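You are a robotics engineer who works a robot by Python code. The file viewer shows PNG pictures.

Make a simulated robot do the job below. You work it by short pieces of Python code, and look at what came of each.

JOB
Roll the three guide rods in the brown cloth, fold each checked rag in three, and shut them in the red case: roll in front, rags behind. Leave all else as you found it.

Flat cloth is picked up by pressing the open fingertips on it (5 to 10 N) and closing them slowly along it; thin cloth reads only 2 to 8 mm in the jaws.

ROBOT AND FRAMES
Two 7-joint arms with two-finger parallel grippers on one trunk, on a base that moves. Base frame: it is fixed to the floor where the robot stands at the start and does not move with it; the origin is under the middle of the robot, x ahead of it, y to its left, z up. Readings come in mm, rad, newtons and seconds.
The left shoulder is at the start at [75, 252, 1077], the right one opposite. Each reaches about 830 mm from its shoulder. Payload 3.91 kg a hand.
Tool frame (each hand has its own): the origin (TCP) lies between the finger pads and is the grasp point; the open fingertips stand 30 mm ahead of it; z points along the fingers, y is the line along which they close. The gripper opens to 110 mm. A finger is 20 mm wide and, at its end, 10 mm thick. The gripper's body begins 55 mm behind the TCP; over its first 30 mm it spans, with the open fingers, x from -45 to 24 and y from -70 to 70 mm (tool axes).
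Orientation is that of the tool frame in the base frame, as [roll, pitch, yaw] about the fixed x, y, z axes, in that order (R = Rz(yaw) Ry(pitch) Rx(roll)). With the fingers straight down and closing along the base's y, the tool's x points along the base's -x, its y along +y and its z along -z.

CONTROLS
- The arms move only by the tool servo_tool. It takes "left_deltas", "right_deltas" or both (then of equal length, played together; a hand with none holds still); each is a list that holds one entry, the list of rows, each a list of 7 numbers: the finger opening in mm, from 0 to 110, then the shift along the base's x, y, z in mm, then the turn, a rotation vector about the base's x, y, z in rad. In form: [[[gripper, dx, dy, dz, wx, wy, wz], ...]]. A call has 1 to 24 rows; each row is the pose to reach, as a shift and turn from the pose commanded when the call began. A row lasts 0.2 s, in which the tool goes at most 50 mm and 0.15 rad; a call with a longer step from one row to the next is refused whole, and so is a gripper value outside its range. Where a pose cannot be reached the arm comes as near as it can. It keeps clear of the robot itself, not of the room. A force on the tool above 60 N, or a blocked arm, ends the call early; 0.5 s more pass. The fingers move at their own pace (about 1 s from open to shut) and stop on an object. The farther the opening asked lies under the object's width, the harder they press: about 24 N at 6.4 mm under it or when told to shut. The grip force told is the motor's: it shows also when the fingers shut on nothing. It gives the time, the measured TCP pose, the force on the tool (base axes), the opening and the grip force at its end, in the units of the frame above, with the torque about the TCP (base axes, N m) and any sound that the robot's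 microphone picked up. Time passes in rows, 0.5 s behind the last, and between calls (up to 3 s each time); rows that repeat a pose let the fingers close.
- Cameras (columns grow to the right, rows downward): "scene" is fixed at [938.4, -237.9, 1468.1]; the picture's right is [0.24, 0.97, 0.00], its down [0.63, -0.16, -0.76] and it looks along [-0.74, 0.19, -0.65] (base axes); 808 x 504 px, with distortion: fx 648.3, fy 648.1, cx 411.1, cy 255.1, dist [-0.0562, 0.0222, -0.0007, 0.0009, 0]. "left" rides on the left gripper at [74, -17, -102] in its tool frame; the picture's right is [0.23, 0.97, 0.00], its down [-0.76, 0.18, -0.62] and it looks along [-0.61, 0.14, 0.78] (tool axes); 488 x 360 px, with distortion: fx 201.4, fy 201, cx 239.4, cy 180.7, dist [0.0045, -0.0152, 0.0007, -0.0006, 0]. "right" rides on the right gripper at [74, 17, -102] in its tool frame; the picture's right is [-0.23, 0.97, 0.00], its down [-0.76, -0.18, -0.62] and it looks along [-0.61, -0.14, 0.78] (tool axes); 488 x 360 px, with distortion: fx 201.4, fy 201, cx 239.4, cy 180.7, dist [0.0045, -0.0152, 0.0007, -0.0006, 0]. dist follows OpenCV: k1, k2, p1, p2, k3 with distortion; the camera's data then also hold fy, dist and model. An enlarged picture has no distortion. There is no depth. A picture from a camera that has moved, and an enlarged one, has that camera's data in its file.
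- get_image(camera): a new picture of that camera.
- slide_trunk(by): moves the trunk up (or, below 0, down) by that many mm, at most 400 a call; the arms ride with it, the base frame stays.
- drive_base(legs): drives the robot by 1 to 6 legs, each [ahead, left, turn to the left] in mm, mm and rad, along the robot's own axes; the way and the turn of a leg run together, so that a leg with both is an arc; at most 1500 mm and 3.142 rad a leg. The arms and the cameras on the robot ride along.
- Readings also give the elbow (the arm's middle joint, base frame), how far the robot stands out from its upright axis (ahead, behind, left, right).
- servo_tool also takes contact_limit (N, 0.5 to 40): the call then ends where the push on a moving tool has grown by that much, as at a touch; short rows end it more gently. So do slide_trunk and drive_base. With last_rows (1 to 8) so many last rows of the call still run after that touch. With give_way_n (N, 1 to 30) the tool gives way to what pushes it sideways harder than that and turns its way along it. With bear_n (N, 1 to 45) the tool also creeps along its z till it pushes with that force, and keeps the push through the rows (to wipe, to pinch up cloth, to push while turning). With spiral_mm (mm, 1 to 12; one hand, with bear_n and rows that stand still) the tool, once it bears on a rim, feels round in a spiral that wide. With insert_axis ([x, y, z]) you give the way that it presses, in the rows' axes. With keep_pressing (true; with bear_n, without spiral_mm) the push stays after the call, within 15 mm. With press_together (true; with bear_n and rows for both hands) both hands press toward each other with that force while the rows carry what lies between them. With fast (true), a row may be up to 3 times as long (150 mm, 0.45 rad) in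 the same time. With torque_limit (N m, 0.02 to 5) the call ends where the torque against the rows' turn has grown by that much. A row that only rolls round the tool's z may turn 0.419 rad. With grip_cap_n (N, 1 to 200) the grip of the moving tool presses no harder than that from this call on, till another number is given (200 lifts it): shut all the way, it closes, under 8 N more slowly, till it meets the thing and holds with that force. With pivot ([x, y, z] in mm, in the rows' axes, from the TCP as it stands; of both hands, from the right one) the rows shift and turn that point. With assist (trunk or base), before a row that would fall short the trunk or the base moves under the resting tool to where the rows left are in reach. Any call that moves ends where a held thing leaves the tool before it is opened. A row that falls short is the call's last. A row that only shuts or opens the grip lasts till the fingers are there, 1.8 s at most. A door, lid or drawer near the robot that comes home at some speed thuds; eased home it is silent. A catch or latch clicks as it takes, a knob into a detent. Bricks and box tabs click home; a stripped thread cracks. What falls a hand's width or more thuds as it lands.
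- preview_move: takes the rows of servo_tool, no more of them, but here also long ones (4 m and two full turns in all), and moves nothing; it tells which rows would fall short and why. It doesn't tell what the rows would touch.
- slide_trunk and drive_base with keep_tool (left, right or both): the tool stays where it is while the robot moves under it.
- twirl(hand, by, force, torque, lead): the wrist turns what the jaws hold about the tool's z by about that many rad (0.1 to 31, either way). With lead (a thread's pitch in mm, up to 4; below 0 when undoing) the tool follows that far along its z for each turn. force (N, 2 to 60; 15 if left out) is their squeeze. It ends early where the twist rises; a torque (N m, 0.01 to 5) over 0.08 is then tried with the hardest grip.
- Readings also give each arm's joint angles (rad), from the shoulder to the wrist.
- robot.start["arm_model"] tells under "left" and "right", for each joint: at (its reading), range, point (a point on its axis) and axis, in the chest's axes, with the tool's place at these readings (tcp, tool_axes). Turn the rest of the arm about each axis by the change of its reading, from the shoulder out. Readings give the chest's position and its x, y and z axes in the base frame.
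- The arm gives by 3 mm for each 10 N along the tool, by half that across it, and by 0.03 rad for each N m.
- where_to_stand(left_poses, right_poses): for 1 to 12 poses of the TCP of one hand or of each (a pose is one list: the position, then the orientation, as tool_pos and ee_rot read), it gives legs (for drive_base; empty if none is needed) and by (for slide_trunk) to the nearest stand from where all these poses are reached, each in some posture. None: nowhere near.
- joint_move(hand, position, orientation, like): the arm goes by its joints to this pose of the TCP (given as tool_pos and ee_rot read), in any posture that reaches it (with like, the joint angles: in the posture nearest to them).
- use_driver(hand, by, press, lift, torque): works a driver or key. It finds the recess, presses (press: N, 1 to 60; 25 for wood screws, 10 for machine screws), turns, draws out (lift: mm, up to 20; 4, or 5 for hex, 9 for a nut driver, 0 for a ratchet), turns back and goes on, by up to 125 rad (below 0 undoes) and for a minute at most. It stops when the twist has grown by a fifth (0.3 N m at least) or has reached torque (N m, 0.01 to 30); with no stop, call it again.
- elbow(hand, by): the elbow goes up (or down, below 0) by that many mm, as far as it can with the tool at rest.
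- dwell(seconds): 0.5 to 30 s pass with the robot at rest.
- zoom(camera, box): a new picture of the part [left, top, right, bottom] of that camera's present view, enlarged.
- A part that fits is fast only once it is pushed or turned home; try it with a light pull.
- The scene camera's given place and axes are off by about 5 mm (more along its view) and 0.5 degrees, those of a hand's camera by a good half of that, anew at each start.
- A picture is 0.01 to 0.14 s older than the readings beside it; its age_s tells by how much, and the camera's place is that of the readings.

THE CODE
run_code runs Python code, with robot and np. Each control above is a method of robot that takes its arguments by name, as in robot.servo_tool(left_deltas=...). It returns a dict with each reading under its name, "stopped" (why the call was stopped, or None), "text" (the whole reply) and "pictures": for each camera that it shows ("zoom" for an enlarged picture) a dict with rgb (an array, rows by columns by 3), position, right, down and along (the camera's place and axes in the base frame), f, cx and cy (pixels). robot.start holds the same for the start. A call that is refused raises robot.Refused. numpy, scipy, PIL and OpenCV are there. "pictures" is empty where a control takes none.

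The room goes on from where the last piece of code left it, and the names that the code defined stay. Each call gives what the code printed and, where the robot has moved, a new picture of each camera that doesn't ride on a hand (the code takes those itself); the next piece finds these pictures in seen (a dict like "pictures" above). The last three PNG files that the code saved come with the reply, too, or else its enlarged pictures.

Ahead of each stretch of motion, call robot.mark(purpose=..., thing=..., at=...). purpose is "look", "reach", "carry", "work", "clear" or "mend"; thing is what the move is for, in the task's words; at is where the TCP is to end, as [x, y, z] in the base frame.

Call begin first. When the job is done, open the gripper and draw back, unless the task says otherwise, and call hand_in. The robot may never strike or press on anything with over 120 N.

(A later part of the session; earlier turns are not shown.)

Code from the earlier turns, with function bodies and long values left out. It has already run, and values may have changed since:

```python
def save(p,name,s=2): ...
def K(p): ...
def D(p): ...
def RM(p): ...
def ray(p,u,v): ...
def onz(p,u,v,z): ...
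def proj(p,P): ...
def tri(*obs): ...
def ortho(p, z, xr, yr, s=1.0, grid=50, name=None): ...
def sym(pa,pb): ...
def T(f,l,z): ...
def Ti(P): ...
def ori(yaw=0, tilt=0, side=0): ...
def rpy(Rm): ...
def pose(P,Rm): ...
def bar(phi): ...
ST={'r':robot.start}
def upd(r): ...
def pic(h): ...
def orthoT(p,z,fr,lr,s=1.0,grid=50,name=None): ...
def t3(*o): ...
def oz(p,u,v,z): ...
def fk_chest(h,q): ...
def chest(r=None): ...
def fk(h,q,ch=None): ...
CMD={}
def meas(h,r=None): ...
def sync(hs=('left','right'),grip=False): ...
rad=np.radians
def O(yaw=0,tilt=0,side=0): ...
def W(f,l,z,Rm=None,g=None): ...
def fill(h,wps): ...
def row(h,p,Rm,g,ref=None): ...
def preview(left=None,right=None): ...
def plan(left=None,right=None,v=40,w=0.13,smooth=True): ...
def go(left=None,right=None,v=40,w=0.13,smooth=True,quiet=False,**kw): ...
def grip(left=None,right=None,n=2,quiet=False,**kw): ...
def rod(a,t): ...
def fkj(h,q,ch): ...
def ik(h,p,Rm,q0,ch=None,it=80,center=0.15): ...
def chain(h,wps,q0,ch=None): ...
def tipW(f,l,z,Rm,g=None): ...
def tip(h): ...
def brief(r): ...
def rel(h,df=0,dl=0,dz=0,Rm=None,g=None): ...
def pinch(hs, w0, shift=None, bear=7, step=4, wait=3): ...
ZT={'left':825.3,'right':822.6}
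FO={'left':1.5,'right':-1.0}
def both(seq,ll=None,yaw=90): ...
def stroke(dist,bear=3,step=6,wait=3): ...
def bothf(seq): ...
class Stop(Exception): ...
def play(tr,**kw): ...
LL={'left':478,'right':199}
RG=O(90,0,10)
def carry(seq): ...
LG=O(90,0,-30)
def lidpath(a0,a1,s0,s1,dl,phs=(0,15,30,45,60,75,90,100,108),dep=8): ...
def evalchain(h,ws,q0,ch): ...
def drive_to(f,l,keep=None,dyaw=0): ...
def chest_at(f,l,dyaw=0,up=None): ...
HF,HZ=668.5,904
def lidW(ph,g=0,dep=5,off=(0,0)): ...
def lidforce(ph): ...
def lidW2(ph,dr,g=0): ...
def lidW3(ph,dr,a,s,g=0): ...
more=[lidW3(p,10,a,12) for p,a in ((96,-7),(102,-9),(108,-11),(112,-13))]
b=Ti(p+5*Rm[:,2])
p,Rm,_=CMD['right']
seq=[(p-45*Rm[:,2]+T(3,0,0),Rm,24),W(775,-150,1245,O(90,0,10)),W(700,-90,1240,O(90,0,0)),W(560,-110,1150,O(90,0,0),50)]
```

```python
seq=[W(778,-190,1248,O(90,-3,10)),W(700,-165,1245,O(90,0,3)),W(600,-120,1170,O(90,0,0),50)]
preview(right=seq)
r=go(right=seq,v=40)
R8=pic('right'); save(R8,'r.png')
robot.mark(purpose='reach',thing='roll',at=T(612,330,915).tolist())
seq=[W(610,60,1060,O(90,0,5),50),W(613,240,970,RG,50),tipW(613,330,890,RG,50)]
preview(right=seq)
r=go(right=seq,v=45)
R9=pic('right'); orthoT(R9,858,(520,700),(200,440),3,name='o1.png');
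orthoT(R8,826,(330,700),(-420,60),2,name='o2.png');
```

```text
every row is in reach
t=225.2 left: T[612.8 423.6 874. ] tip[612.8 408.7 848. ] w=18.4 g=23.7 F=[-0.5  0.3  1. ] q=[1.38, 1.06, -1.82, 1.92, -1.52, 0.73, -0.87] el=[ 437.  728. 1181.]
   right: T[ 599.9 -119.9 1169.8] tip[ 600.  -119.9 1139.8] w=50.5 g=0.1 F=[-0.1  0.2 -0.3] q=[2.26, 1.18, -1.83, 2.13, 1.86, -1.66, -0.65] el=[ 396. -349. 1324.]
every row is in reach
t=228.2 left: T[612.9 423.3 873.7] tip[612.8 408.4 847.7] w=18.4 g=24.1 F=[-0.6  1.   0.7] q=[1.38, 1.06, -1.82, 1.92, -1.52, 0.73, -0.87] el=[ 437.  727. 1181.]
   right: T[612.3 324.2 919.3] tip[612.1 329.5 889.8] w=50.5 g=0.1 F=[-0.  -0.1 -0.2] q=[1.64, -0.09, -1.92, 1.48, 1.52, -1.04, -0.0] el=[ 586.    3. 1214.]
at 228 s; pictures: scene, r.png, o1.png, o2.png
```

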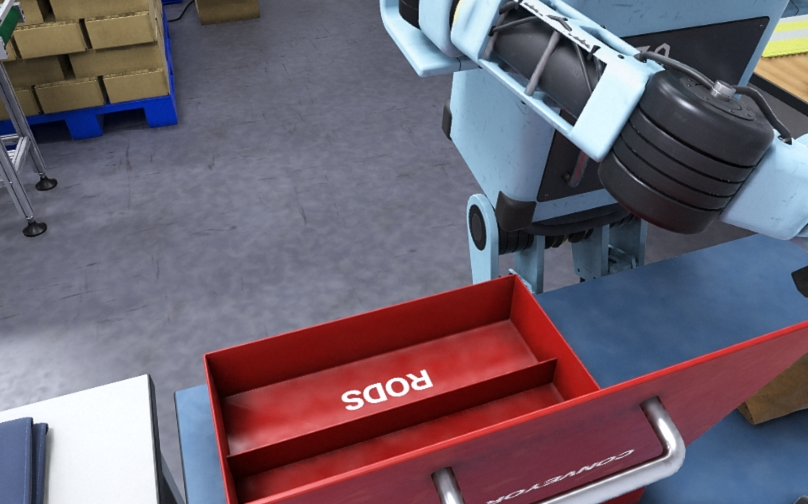

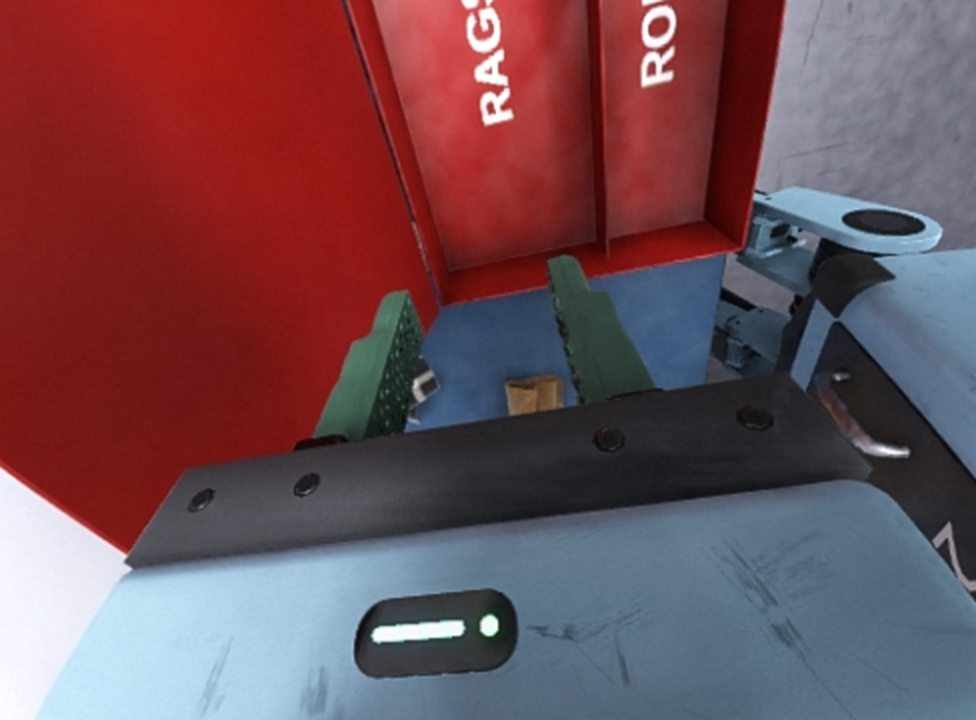

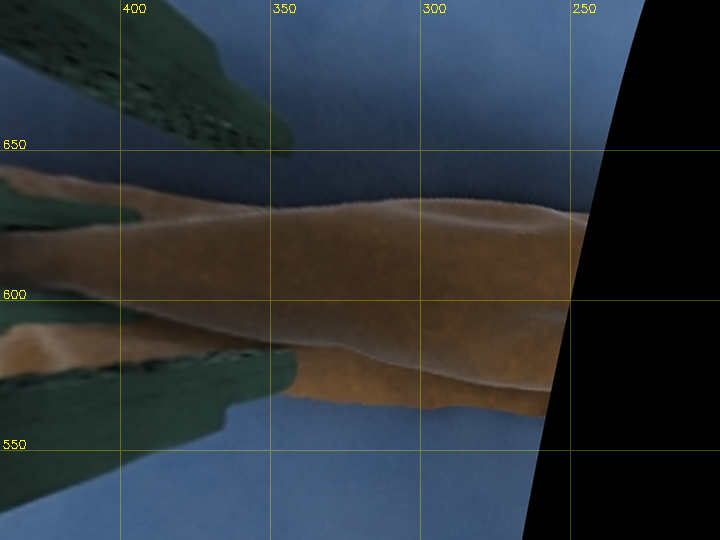

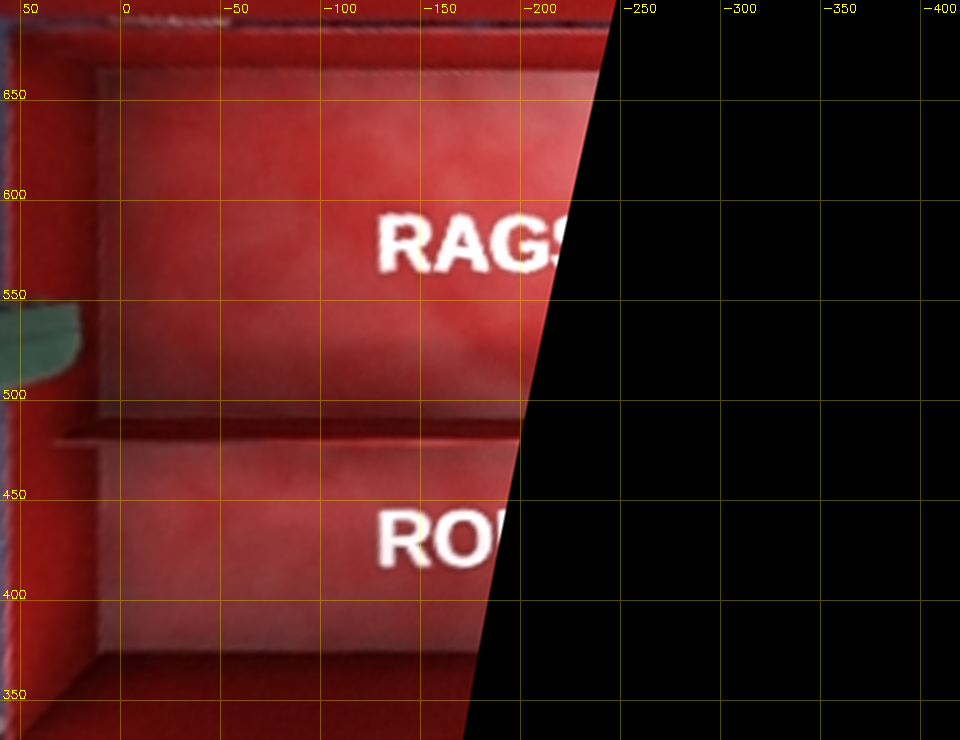

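```python
r=go(right=[tipW(611,336,860,RG,52),tipW(611,338,847,RG,52)],v=8,contact_limit=4)
try:
    tr={'right':[(CMD['right'][0],CMD['right'][1],g) for g in (38,0,0,0)]}
    r=play(tr,grip_cap_n=15); brief(r)
except Stop as e: print(e)
save(pic('left'),'l.png')
```

```text
t=230.3 left: T[612.9 423.7 873.5] tip[612.9 408.8 847.5] w=18.4 g=23.6 F=[-0.5  0.6  0.7] q=[1.38, 1.06, -1.82, 1.92, -1.52, 0.73, -0.87] el=[ 437.  728. 1181.]
   right: T[611.3 332.3 876.4] tip[611.2 337.6 846.9] w=50.5 g=0.0 F=[-0.1  0.  -0.1] q=[1.55, -0.13, -1.96, 1.38, 1.47, -1.0, -0.03] el=[ 579.   16. 1184.]
t=232.3 left: T[612.4 423.7 873.3] tip[612.3 408.7 847.3] w=18.4 g=23.9 F=[-2.9  1.   0.5] q=[1.38, 1.06, -1.82, 1.92, -1.52, 0.73, -0.87] el=[ 437.  728. 1181.]
   right: T[611.8 332.5 876.3] tip[611.8 337.7 846.8] w=18.9 g=14.2 F=[ 2.2 -0.7 -0.3] q=[1.55, -0.13, -1.96, 1.38, 1.46, -1.0, -0.02] el=[ 579.   16. 1184.]
at 232 s; pictures: scene, l.png
```

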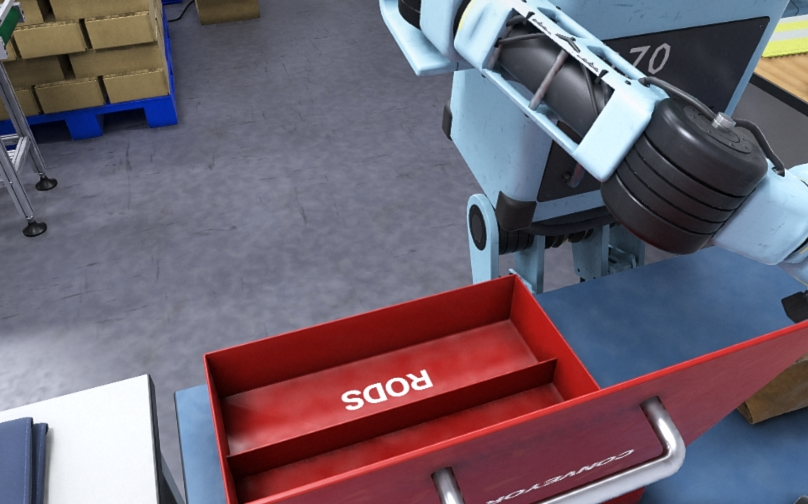

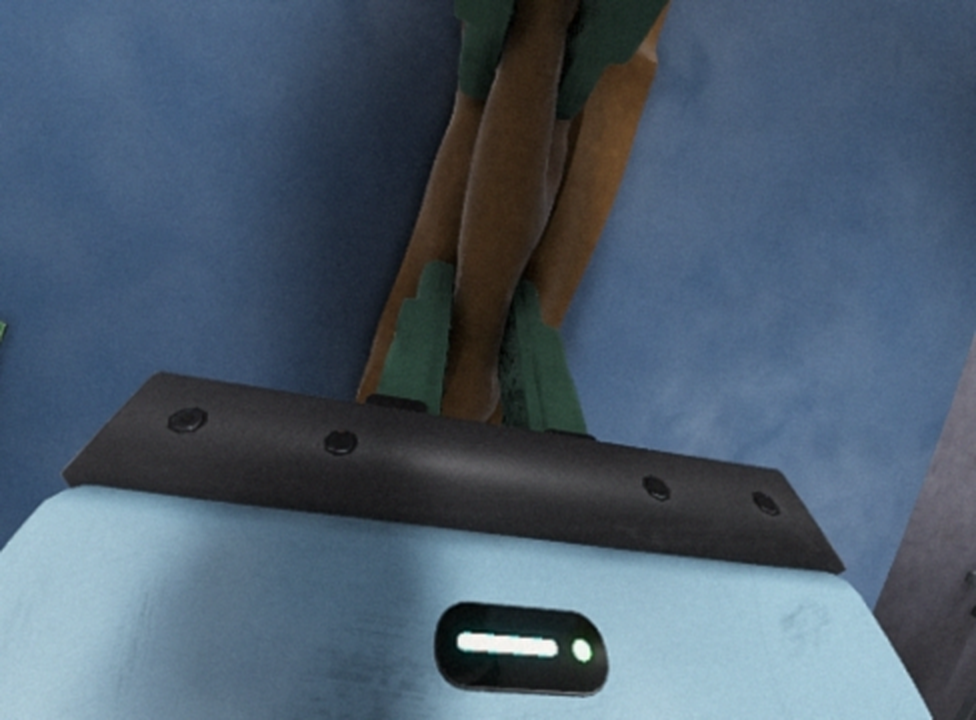

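```python
r=grip(right=0,n=1,grip_cap_n=200,quiet=True)
robot.mark(purpose='clear',thing='roll (left hand)',at=T(620,500,960).tolist())
r=grip(left=40,n=1,quiet=True)
sync()
r=go(left=[tipW(613,428,885,LG,40),W(620,510,965,O(70,0,-8),60)],v=35,quiet=True)
robot.mark(purpose='carry',thing='roll into the front bay of the red case',at=T(455,-192,885).tolist())
r=go(right=[rel('right',0,0,26)],v=5)
print(r['right_moment'])
def rollW(f,l,dz,a=0): return tipW(f,l,824+dz,O(90,a,10),0)
seq=[rollW(600,300,130),rollW(560,180,185),rollW(480,0,195),rollW(410,-187,185),rollW(405,-187,125),rollW(430,-187,80),rollW(456,-187,38),rollW(456,-187,28),rollW(414,-187,24)]
preview(right=seq)
chain('right',seq[2:],ST['r']['right_joint angles'])
```

```text
t=237.1 left: T[619.6 510.1 963.8] tip[619.7 505.9 934.1] w=60.5 g=0.0 F=[-1.1  0.2  0.4] q=[1.62, 1.2, -1.76, 2.07, -1.66, 1.22, -1.05] el=[ 410.  751. 1230.]
   right: T[610.6 332.  901.8] tip[610.5 337.2 872.3] w=18.4 g=24.2 F=[-1.  -0.2 -7.6] q=[1.61, -0.12, -1.94, 1.44, 1.5, -1.03, -0.01] el=[ 584.   13. 1202.]
[-0.01, -0.08, -0.01]
right hand would fall short: row 3, 4, 5, 6, 7, 8, 9 (row 3: joint 4 at its end (1 is at the shoulder); short by 62.0 mm and 0.0 rad; another posture of the arm reaches the last pose; with assist the robot looks for a place from which the rows are in reach)
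   [ 480.   -5. 1049.] [ 1.59  1.15 -1.5   2.51  1.51 -1.42 -0.09] err 54 margin 0.00 [ 422. -344. 1231.]
   [ 410. -192. 1039.] [ 1.05  2.09 -1.22  2.51  1.68 -1.07 -1.07] err 43 margin 0.00 [ 156. -354. 1350.]
   [ 405. -192.  979.] [ 0.74  2.01 -1.23  2.51  1.43 -0.83 -0.96] err 26 margin 0.00 [ 205. -365. 1355.]
   [ 430. -192.  934.] [ 0.52  1.85 -1.1   2.45  1.31 -0.79 -0.86] err 0 margin 0.07 [ 249. -379. 1318.]
   [ 456. -192.  892.] [ 0.4   1.68 -0.99  2.31  1.24 -0.83 -0.85] err 0 margin 0.20 [ 272. -385. 1268.]
   [ 456. -192.  882.] [ 0.36  1.66 -0.98  2.29  1.22 -0.82 -0.84] err 0 margin 0.22 [ 275. -386. 1260.]
   [ 414. -192.  878.] [ 0.31  1.75 -1.08  2.37  1.08 -0.69 -0.75] err 0 margin 0.15 [ 269. -384. 1286.]
at 237 s; pictures: scene
```

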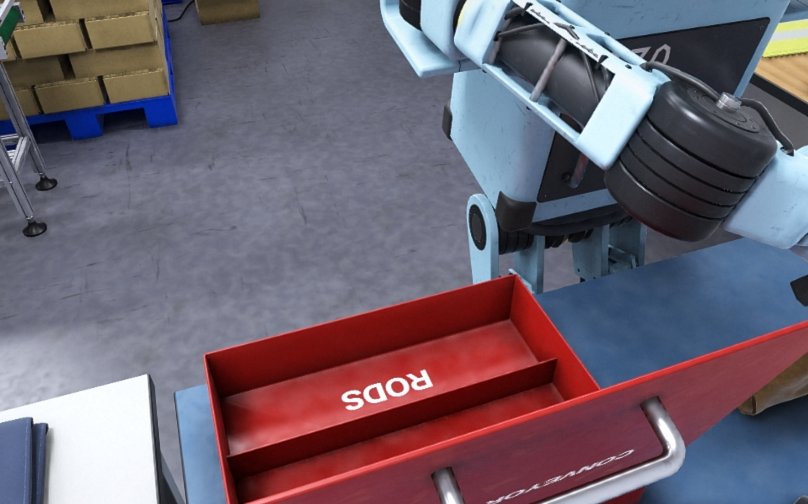

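```python
sync(['right'])
seq=[rollW(605,310,130),rollW(595,200,192),rollW(580,0,202),rollW(560,-187,202)]
preview(right=seq)
r=go(right=seq,v=24)
r=drive_to(98,200)
seq=[rollW(408,-187,175),rollW(405,-187,125),rollW(430,-187,80),rollW(456,-187,38),rollW(456,-187,28),rollW(414,-187,24)]
preview(right=seq)
Zs=robot.zoom(camera='scene',box=[170,130,620,430])['pictures']['zoom']; save(Zs,'z3.png',1)
save(pic('right'),'r.png')
```

```text
every row is in reach
t=244.4 left: T[619.8 509.7 964.5] tip[619.9 505.5 934.8] w=60.5 g=0.0 F=[-0.7  0.2  0.8] q=[1.65, 1.2, -1.79, 2.07, -1.66, 1.21, -1.05] el=[ 411.  751. 1233.]
   right: T[ 559.5 -192.5 1056.4] tip[ 559.5 -187.2 1026.9] w=18.4 g=24.0 F=[ 0.1  0.4 -8.2] q=[2.0, 1.55, -1.87, 2.19, 1.7, -1.44, -0.94] el=[ 295. -384. 1253.]
base [ 97. 199.] 0.095 stopped: None
t=248.1 left: T[468.5 509.1 964.2] tip[468.6 504.9 934.5] w=60.5 g=0.1 F=[-0.6  0.1  0.6] q=[1.65, 1.2, -1.79, 2.07, -1.66, 1.21, -1.05] el=[ 259.  749. 1233.]
   right: T[ 409.  -192.8 1055.8] tip[ 409.1 -187.5 1026.3] w=18.4 g=24.5 F=[ 0.1  0.1 -8.3] q=[2.0, 1.55, -1.87, 2.19, 1.7, -1.44, -0.94] el=[ 143. -385. 1253.]
every row is in reach
at 249 s; pictures: scene, z3.png, r.png
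```

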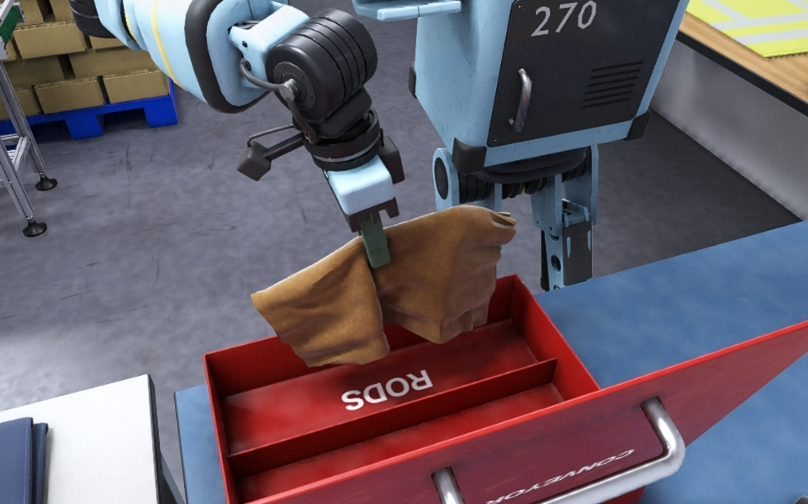

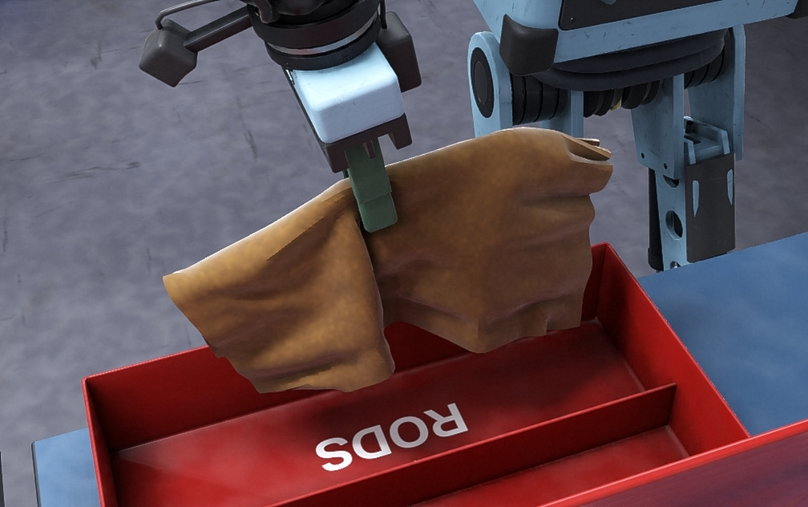

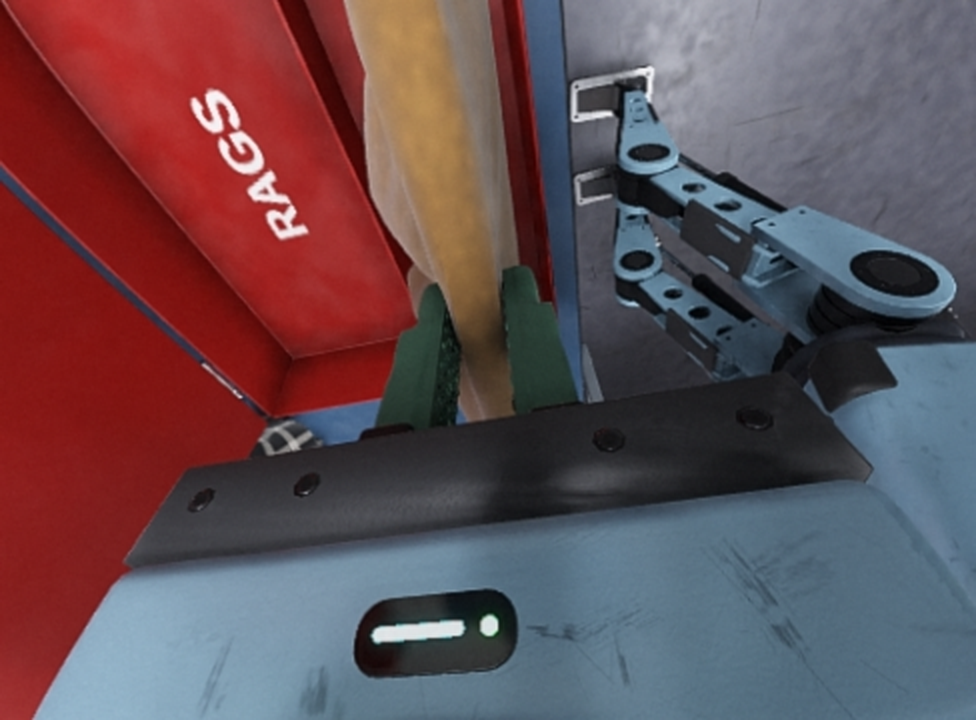

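```python
def onf(p,u,v,f):
    o,d=ray(p,u,v); o=Ti(o); d=Ti(d); return (o+d*(f-o[0])/d[0]).round(1)
e1=onf(Zs,165,277,410); e2=onf(Zs,611,160,410)
print(e1,e2,[onf(Zs,u,v,420) for u,v in ((260,390),(392,372),(480,352),(580,325))])
print('case corners',oz(Zs,84,380,905),oz(Zs,607,245,905))
```

```text
[ 410.  -322.7 1012.4] [ 410.   -22.5 1022. ] [array([ 420. , -278.1,  900.7]), array([ 420. , -184.5,  882.1]), array([ 420. , -117. ,  877.4]), array([420. , -36.2, 876.6])]
case corners [ 374.2 -388.5  905. ] [374.    6.6 905. ]
at 249 s; pictures: none, as the robot has not moved
```

```python
sync(['right'])
LR=-201
seq=[rollW(398,LR,175),rollW(399,LR,150),rollW(424,LR,128),rollW(446,LR,95),rollW(456,LR,58),rollW(457,LR,42)]
preview(right=seq)
r=go(right=seq,v=13)
Zs=robot.zoom(camera='scene',box=[190,250,600,500])['pictures']['zoom']; save(Zs,'z3.png',2)
save(pic('right'),'r.png')
```

```text
every row is in reach
t=254.6 left: T[467.7 509.  964.6] tip[467.8 504.8 934.9] w=60.5 g=0.1 F=[-0.5  0.4  0.8] q=[1.65, 1.2, -1.79, 2.07, -1.66, 1.21, -1.05] el=[ 260.  750. 1233.]
   right: T[ 455.8 -205.8  895.9] tip[ 455.8 -200.6  866.4] w=18.4 g=24.1 F=[-0.2  0.3 -5. ] q=[1.72, 1.3, -2.08, 1.87, 1.56, -0.98, -1.05] el=[ 219. -368. 1235.]
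at 256 s; pictures: scene, z3.png, r.png
```

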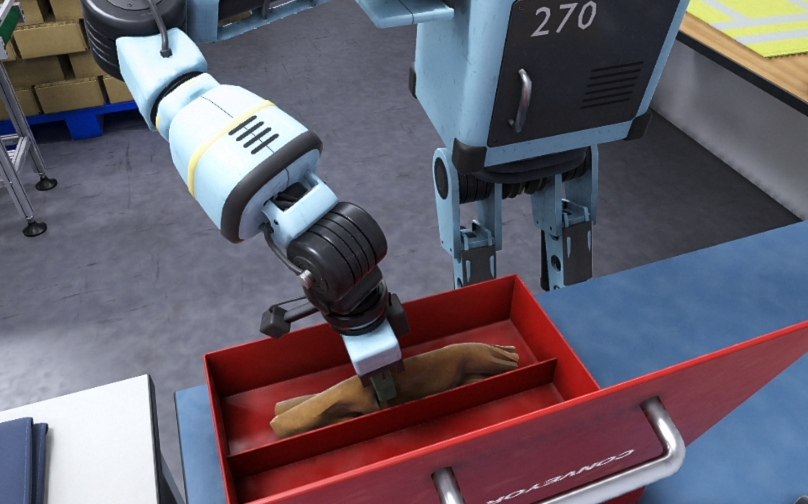

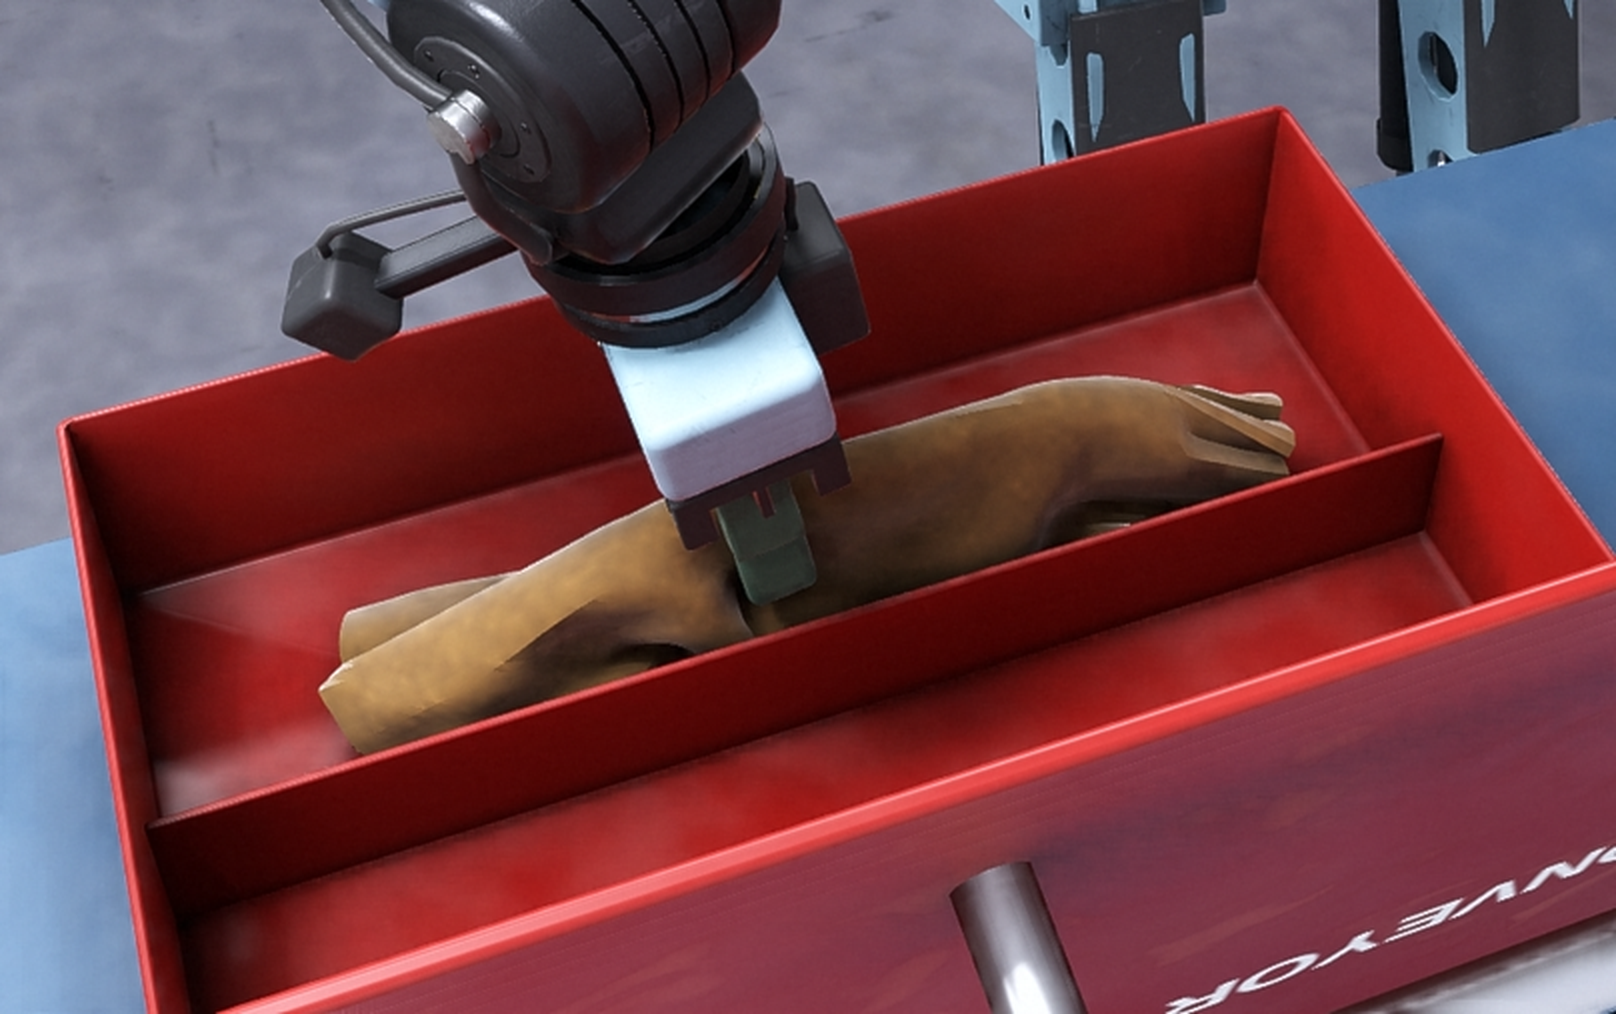

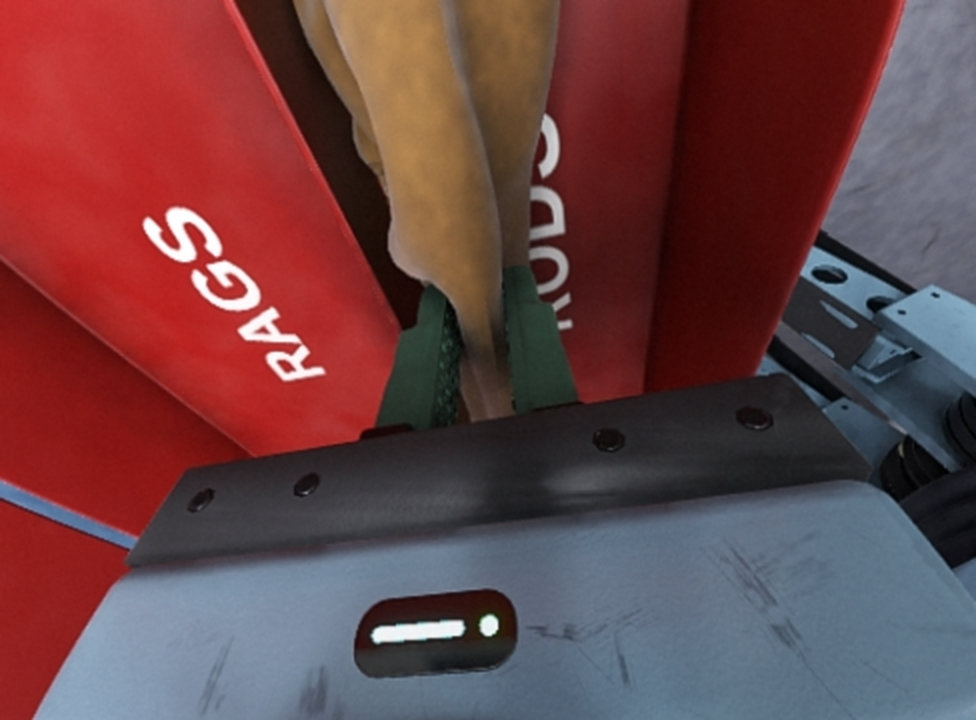

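```python
sync(['right'])
robot.mark(purpose='mend',thing='wind the free end of the roll under it',at=T(425,-206,890).tolist())
seq=[rollW(450,LR,120),rollW(420,LR,215),rollW(375,LR,244),rollW(338,LR,235),rollW(336,LR,190),rollW(362,LR,150),rollW(415,LR,130)]
pr=preview(right=seq+[rollW(425,LR,40)])
if 'every row' in pr['text']:
    r=go(right=seq,v=20)
    Zs=robot.zoom(camera='scene',box=[190,150,600,420])['pictures']['zoom']; save(Zs,'z3.png',2)
    save(pic('right'),'r.png')
```

```text
every row is in reach
t=260.7 left: T[467.7 509.  964.6] tip[467.8 504.8 934.9] w=60.5 g=0.1 F=[-0.8  0.5  0.6] q=[1.65, 1.2, -1.79, 2.07, -1.66, 1.21, -1.05] el=[ 260.  750. 1233.]
   right: T[ 415.9 -206.5  983.8] tip[ 415.9 -201.2  954.3] w=18.4 g=23.8 F=[-0.3 -0.1 -3.4] q=[1.88, 1.52, -1.99, 2.11, 1.59, -1.24, -1.01] el=[ 153. -384. 1246.]
at 262 s; pictures: scene, z3.png, r.png
```

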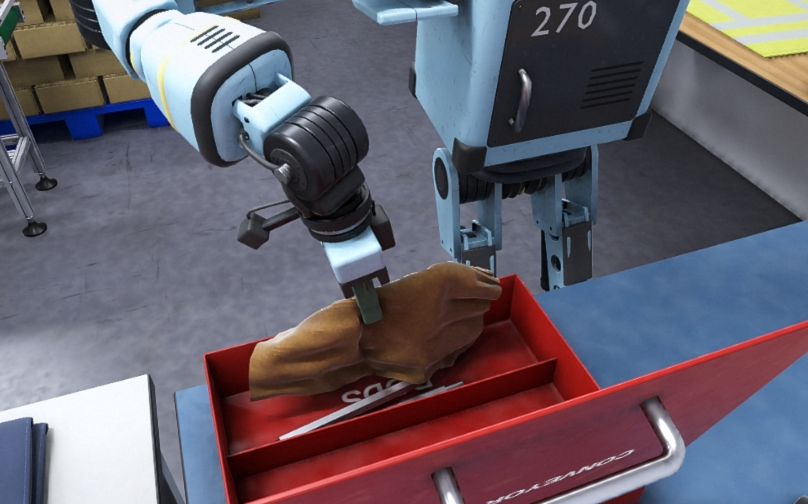

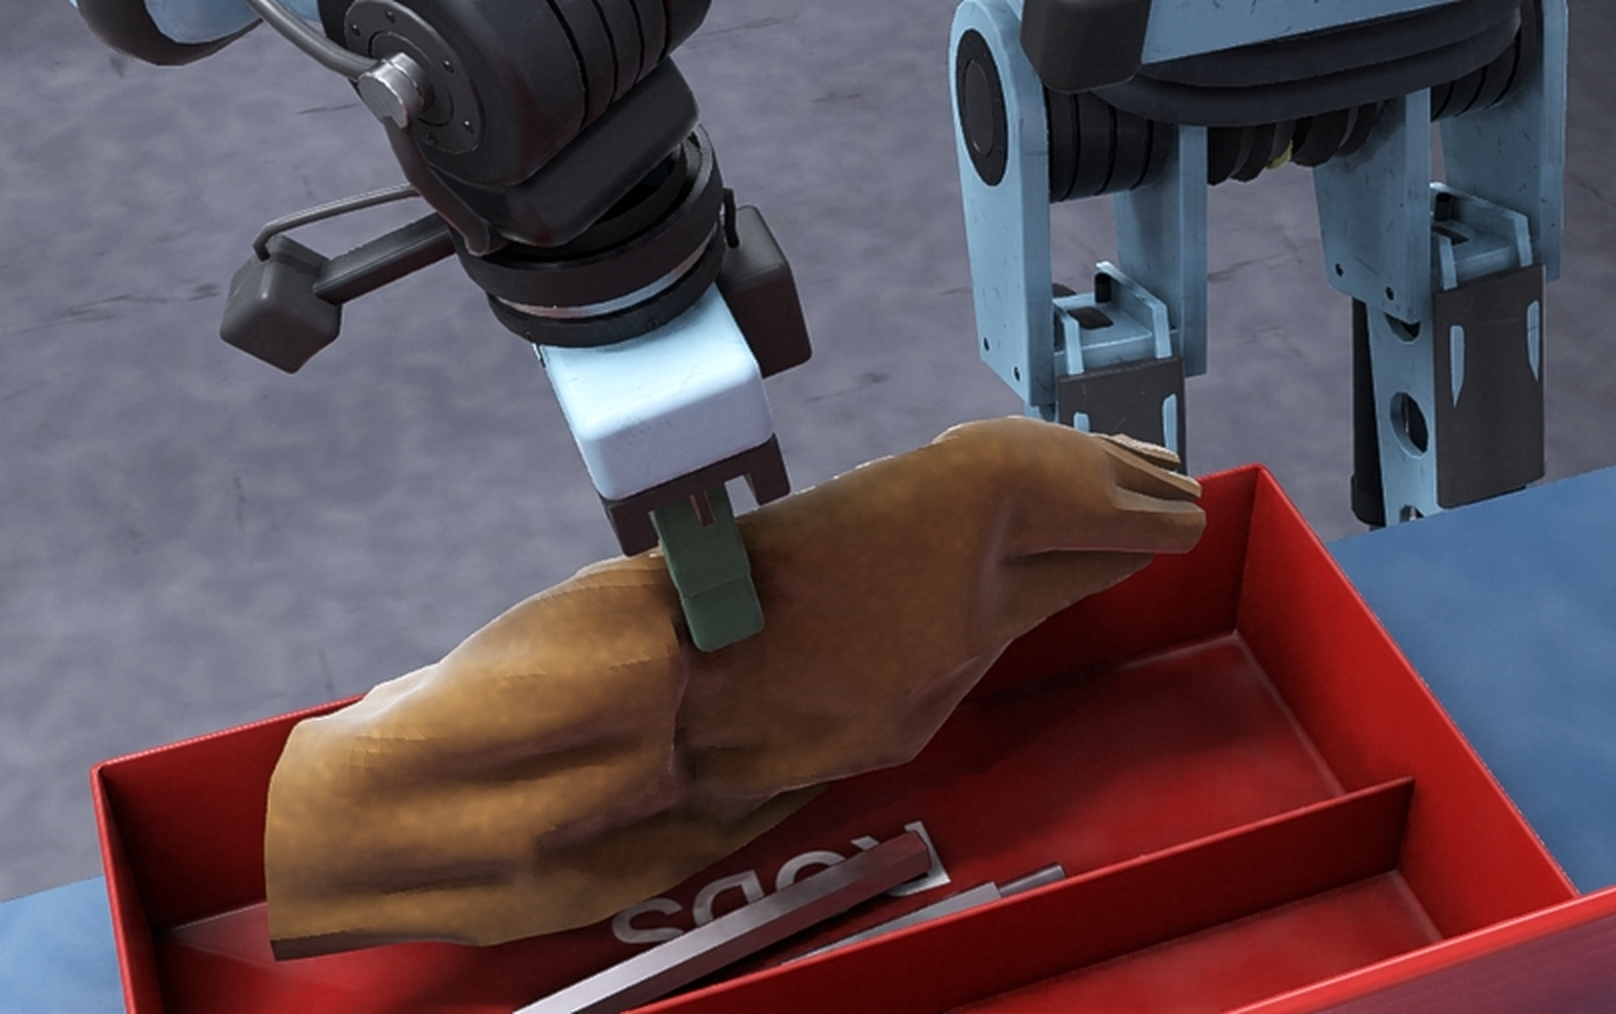

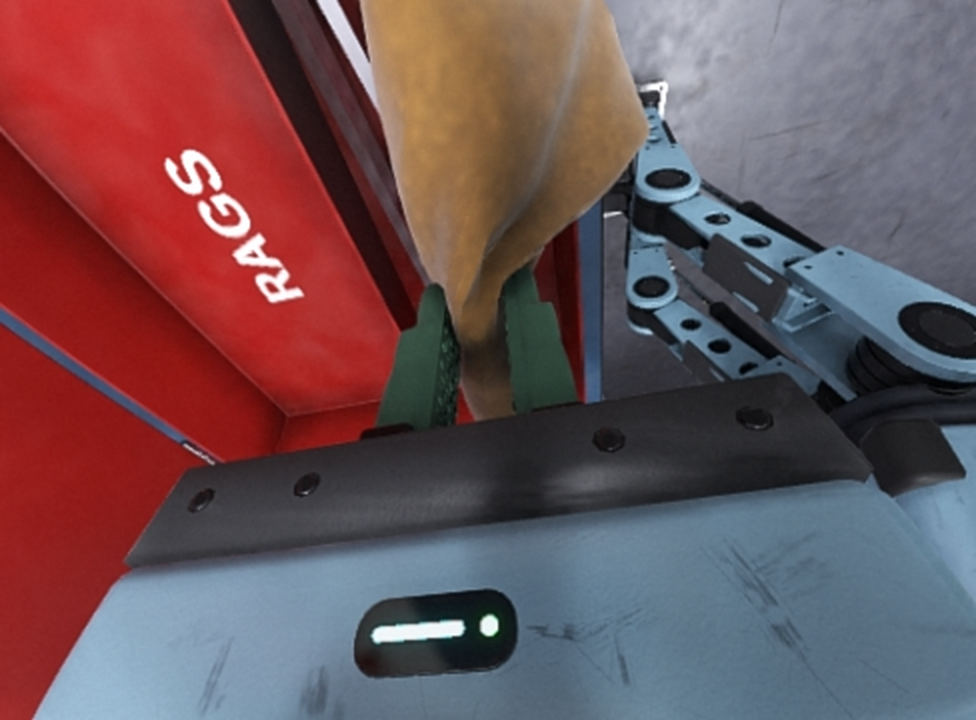

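```python
ps=robot.get_image(camera='scene')['pictures']['scene']
pr=robot.get_image(camera='right')['pictures']['right']
pl=robot.get_image(camera='left')['pictures']['left']
save(ps,'s.png',2); save(pr,'r.png',2); save(pl,'l.png',2)
```

```text
at 263 s; pictures: s.png, r.png, l.png
```

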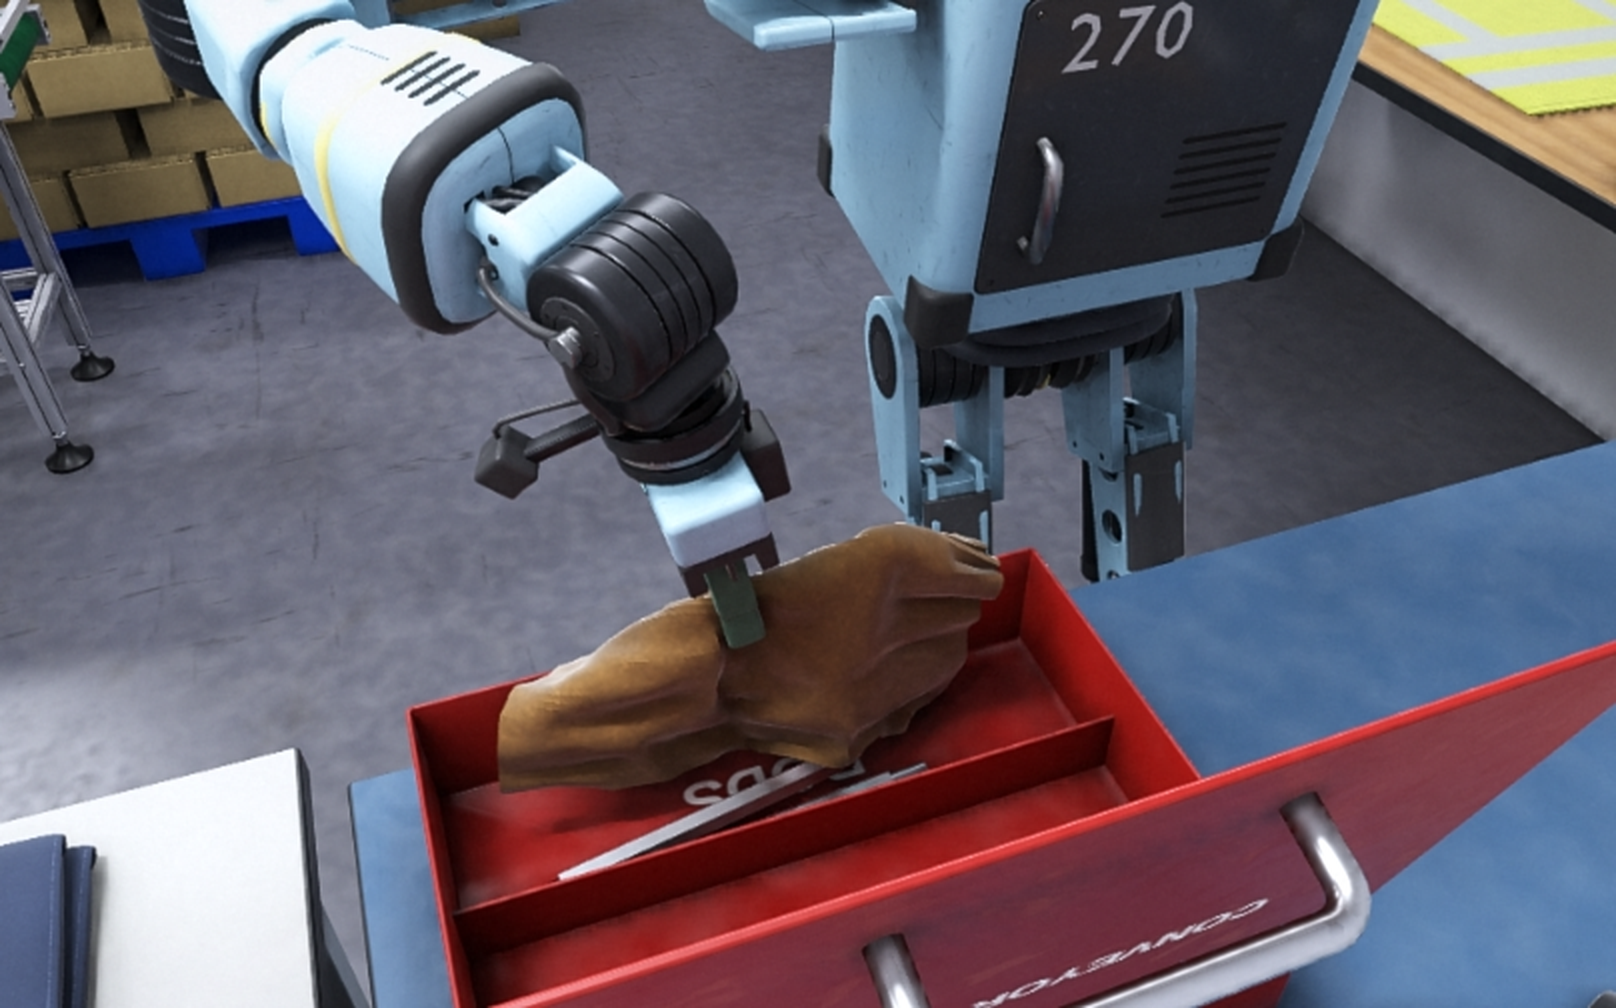

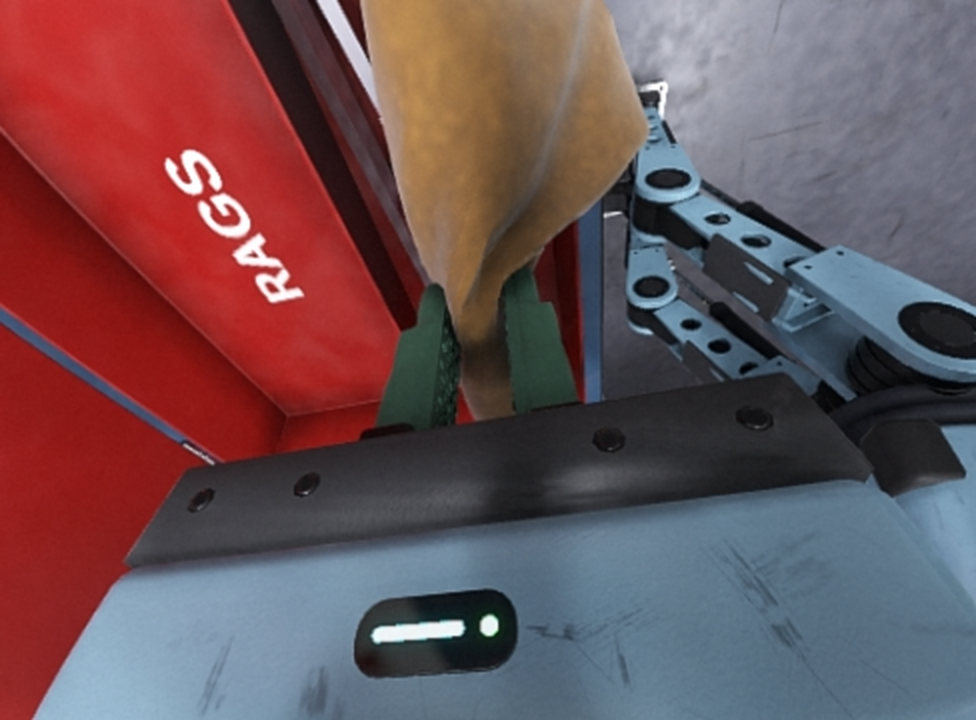

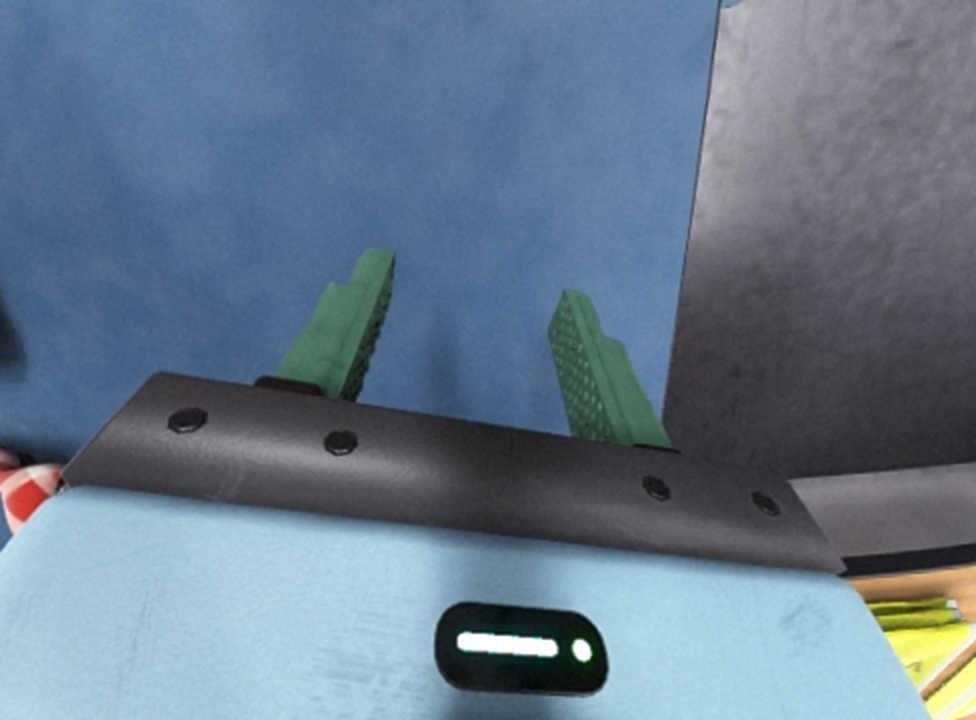

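```python
print(LL,ZT,FO)
brief(ST['r']); print(ST['r']['text'])
```

```text
{'left': 478, 'right': 199} {'left': 825.3, 'right': 822.6} {'left': 1.5, 'right': -1.0}
t=260.7 left: T[467.7 509.  964.6] tip[467.8 504.8 934.9] w=60.5 g=0.1 F=[-0.8  0.5  0.6] q=[1.65, 1.2, -1.79, 2.07, -1.66, 1.21, -1.05] el=[ 260.  750. 1233.]
   right: T[ 415.9 -206.5  983.8] tip[ 415.9 -201.2  954.3] w=18.4 g=23.8 F=[-0.3 -0.1 -3.4] q=[1.88, 1.52, -1.99, 2.11, 1.59, -1.24, -1.01] el=[ 153. -384. 1246.]
t: 260.7
left_tool_pos: [412.9, 554.4, 964.6]
left_ee_rot: [-3.091, -0.131, -1.821]
left_contact_force: [-0.8, 0.4, 0.6]
left_moment: [-0.05, -0.11, 0.02]
left_width: 60.5
left_grasp_force: 0.1
left_joint angles: [1.651, 1.197, -1.792, 2.068, -1.655, 1.213, -1.047]
left_elbow: [181.0, 773.2, 1232.9]
right_tool_pos: [434.9, -162.6, 983.8]
right_ee_rot: [-3.142, 0.176, -1.469]
right_contact_force: [-0.3, -0.1, -3.4]
right_moment: [0.03, -0.02, -0.01]
right_width: 18.4
right_grasp_force: 23.8
right_joint angles: [1.881, 1.518, -1.986, 2.11, 1.59, -1.237, -1.011]
right_elbow: [191.9, -366.0, 1245.8]
right joints allow a turn about the tool's z of: [4.014, -1.92]
trunk travel left (down, up): [-505.0, 9.0]
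robot x, y, heading: [76.3, 207.7, 0.095]
stands out: [430.0, 280.0, 620.0, 650.0]
chest position: [69.0, 207.5, 1255.3]
chest axes: [[0.9817, 0.0968, -0.1642], [-0.0981, 0.9952, 0.0001], [0.1634, 0.016, 0.9864]]
stops so far: 2, the hardest at 94 N
at 263 s; pictures: none, as the robot has not moved
```

```python
qL=np.array(ST['r']['left_joint angles']); qR=np.array(ST['r']['right_joint angles'])
ch=chest()
qL90=qL
for y in (10,30,50,70,90):
    qL90,e,m,el=ik('left',*tipW(470,400,900,O(y,0,0))[:2],qL90,ch)
print(qL90.round(2),e,m,el.round())
for h,l,q0 in (('right',130,qR),('right',230,qR),('left',340,qL90)):
    print(h,l)
    for a in (-20,0,20):
        q=q0; s=''
        for f in (520,450,400,360,450,520,600,660,700,730):
            q,e,m,el=ik(h,*tipW(f,l,824,O(90,a,0))[:2],q,ch)
            s+=f' {f}:e{e:.0f}/m{m:.2f}'
        print(' tilt',a,s)
print('carry'); chain('right',[tipW(430,-200,1080,O(90,0,5)),tipW(480,0,1080,O(90,0,0)),tipW(520,230,1060,O(90,0,0)),tipW(520,230,900,O(90,0,0))],qR)
```

```text
[ 1.5   0.83 -1.72  2.04 -1.86  1.36 -0.31] 2.4116620165382783e-13 0.4704150113950485 [ 351.  676. 1191.]
right 130
 tilt -20  520:e0/m0.54 450:e0/m0.59 400:e0/m0.61 360:e0/m0.63 450:e0/m0.59 520:e0/m0.54 600:e0/m0.34 660:e48/m0.00 700:e86/m0.00 730:e115/m0.00
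 tilt 0  520:e0/m0.65 450:e0/m0.64 400:e0/m0.53 360:e0/m0.42 450:e0/m0.64 520:e0/m0.65 600:e0/m0.64 660:e0/m0.46 700:e12/m0.08 730:e40/m0.08
 tilt 20  520:e0/m0.62 450:e0/m0.49 400:e0/m0.37 360:e0/m0.29 450:e0/m0.49 520:e0/m0.62 600:e0/m0.71 660:e0/m0.65 700:e0/m0.55 730:e0/m0.45
right 230
 tilt -20  520:e0/m0.33 450:e0/m0.46 400:e0/m0.51 360:e0/m0.53 450:e0/m0.46 520:e0/m0.33 600:e32/m0.14 660:e82/m0.16 700:e118/m0.18 730:e145/m0.19
 tilt 0  520:e0/m0.48 450:e0/m0.53 400:e0/m0.54 360:e0/m0.54 450:e0/m0.53 520:e0/m0.48 600:e0/m0.33 660:e15/m0.12 700:e53/m0.14 730:e81/m0.15
 tilt 20  520:e0/m0.54 450:e0/m0.51 400:e0/m0.46 360:e0/m0.41 450:e0/m0.51 520:e0/m0.54 600:e0/m0.47 660:e0/m0.36 700:e0/m0.22 730:e35/m0.00
left 340
 tilt -20  520:e0/m0.61 450:e0/m0.65 400:e0/m0.66 360:e0/m0.56 450:e0/m0.65 520:e0/m0.61 600:e0/m0.53 660:e27/m0.13 700:e62/m0.13 730:e88/m0.13
 tilt 0  520:e0/m0.74 450:e0/m0.58 400:e0/m0.42 360:e0/m0.31 450:e0/m0.58 520:e0/m0.74 600:e0/m0.76 660:e0/m0.67 700:e0/m0.47 730:e22/m0.00
 tilt 20  520:e0/m0.45 450:e0/m0.33 400:e0/m0.25 360:e0/m0.16 450:e0/m0.33 520:e0/m0.45 600:e0/m0.58 660:e0/m0.69 700:e0/m0.76 730:e0/m0.67
carry
   [ 430. -203. 1110.] [ 1.61  1.46 -1.28  2.12  1.71 -1.66 -0.91] err 0 margin 0.34 [ 171. -381. 1252.]
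   [ 480.    0. 1110.] [ 2.    0.83 -1.73  2.07  1.74 -1.52 -0.35] err 0 margin 0.44 [ 347. -279. 1312.]
   [ 520.  230. 1090.] [ 1.91  0.13 -1.7   1.55  1.75 -1.47 -0.17] err 0 margin 0.53 [ 438.  -67. 1306.]
   [520. 230. 930.] [ 1.52  0.11 -1.69  1.46  1.37 -1.41 -0.19] err 0 margin 0.51 [ 434.  -61. 1176.]
at 263 s; pictures: none, as the robot has not moved
```

```python
sync(['right'])
CMD['right']=(CMD['right'][0],CMD['right'][1],0)
robot.mark(purpose='mend',thing='brown cloth with one guide rod',at=T(500,230,1080).tolist())
r=go(right=[tipW(428,-196,1060,O(90,0,6)),tipW(450,-90,1085,O(90,0,2)),tipW(485,120,1080,O(90,0,0)),tipW(500,230,1050,O(90,0,0))],v=32)
ps=pic('scene'); pr=pic('right'); save(pr,'r.png',2); pl=pic('left'); save(pl,'l.png',2)
z=robot.zoom(camera='scene',box=[500,60,808,400])['pictures']['zoom']; save(z,'z.png',1)
```

```text
t=266.8 left: T[467.6 508.5 964.5] tip[467.6 504.3 934.8] w=60.5 g=0.1 F=[-0.8  0.3  1.1] q=[1.65, 1.2, -1.79, 2.07, -1.66, 1.21, -1.05] el=[ 260.  750. 1232.]
   right: T[ 499.7  229.5 1079.6] tip[ 499.6  229.7 1049.6] w=18.4 g=23.8 F=[ 0.2 -0.1 -3.4] q=[1.98, 0.12, -1.8, 1.63, 1.81, -1.36, -0.13] el=[ 435.  -67. 1326.]
at 268 s; pictures: scene, r.png, l.png, z.png
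```

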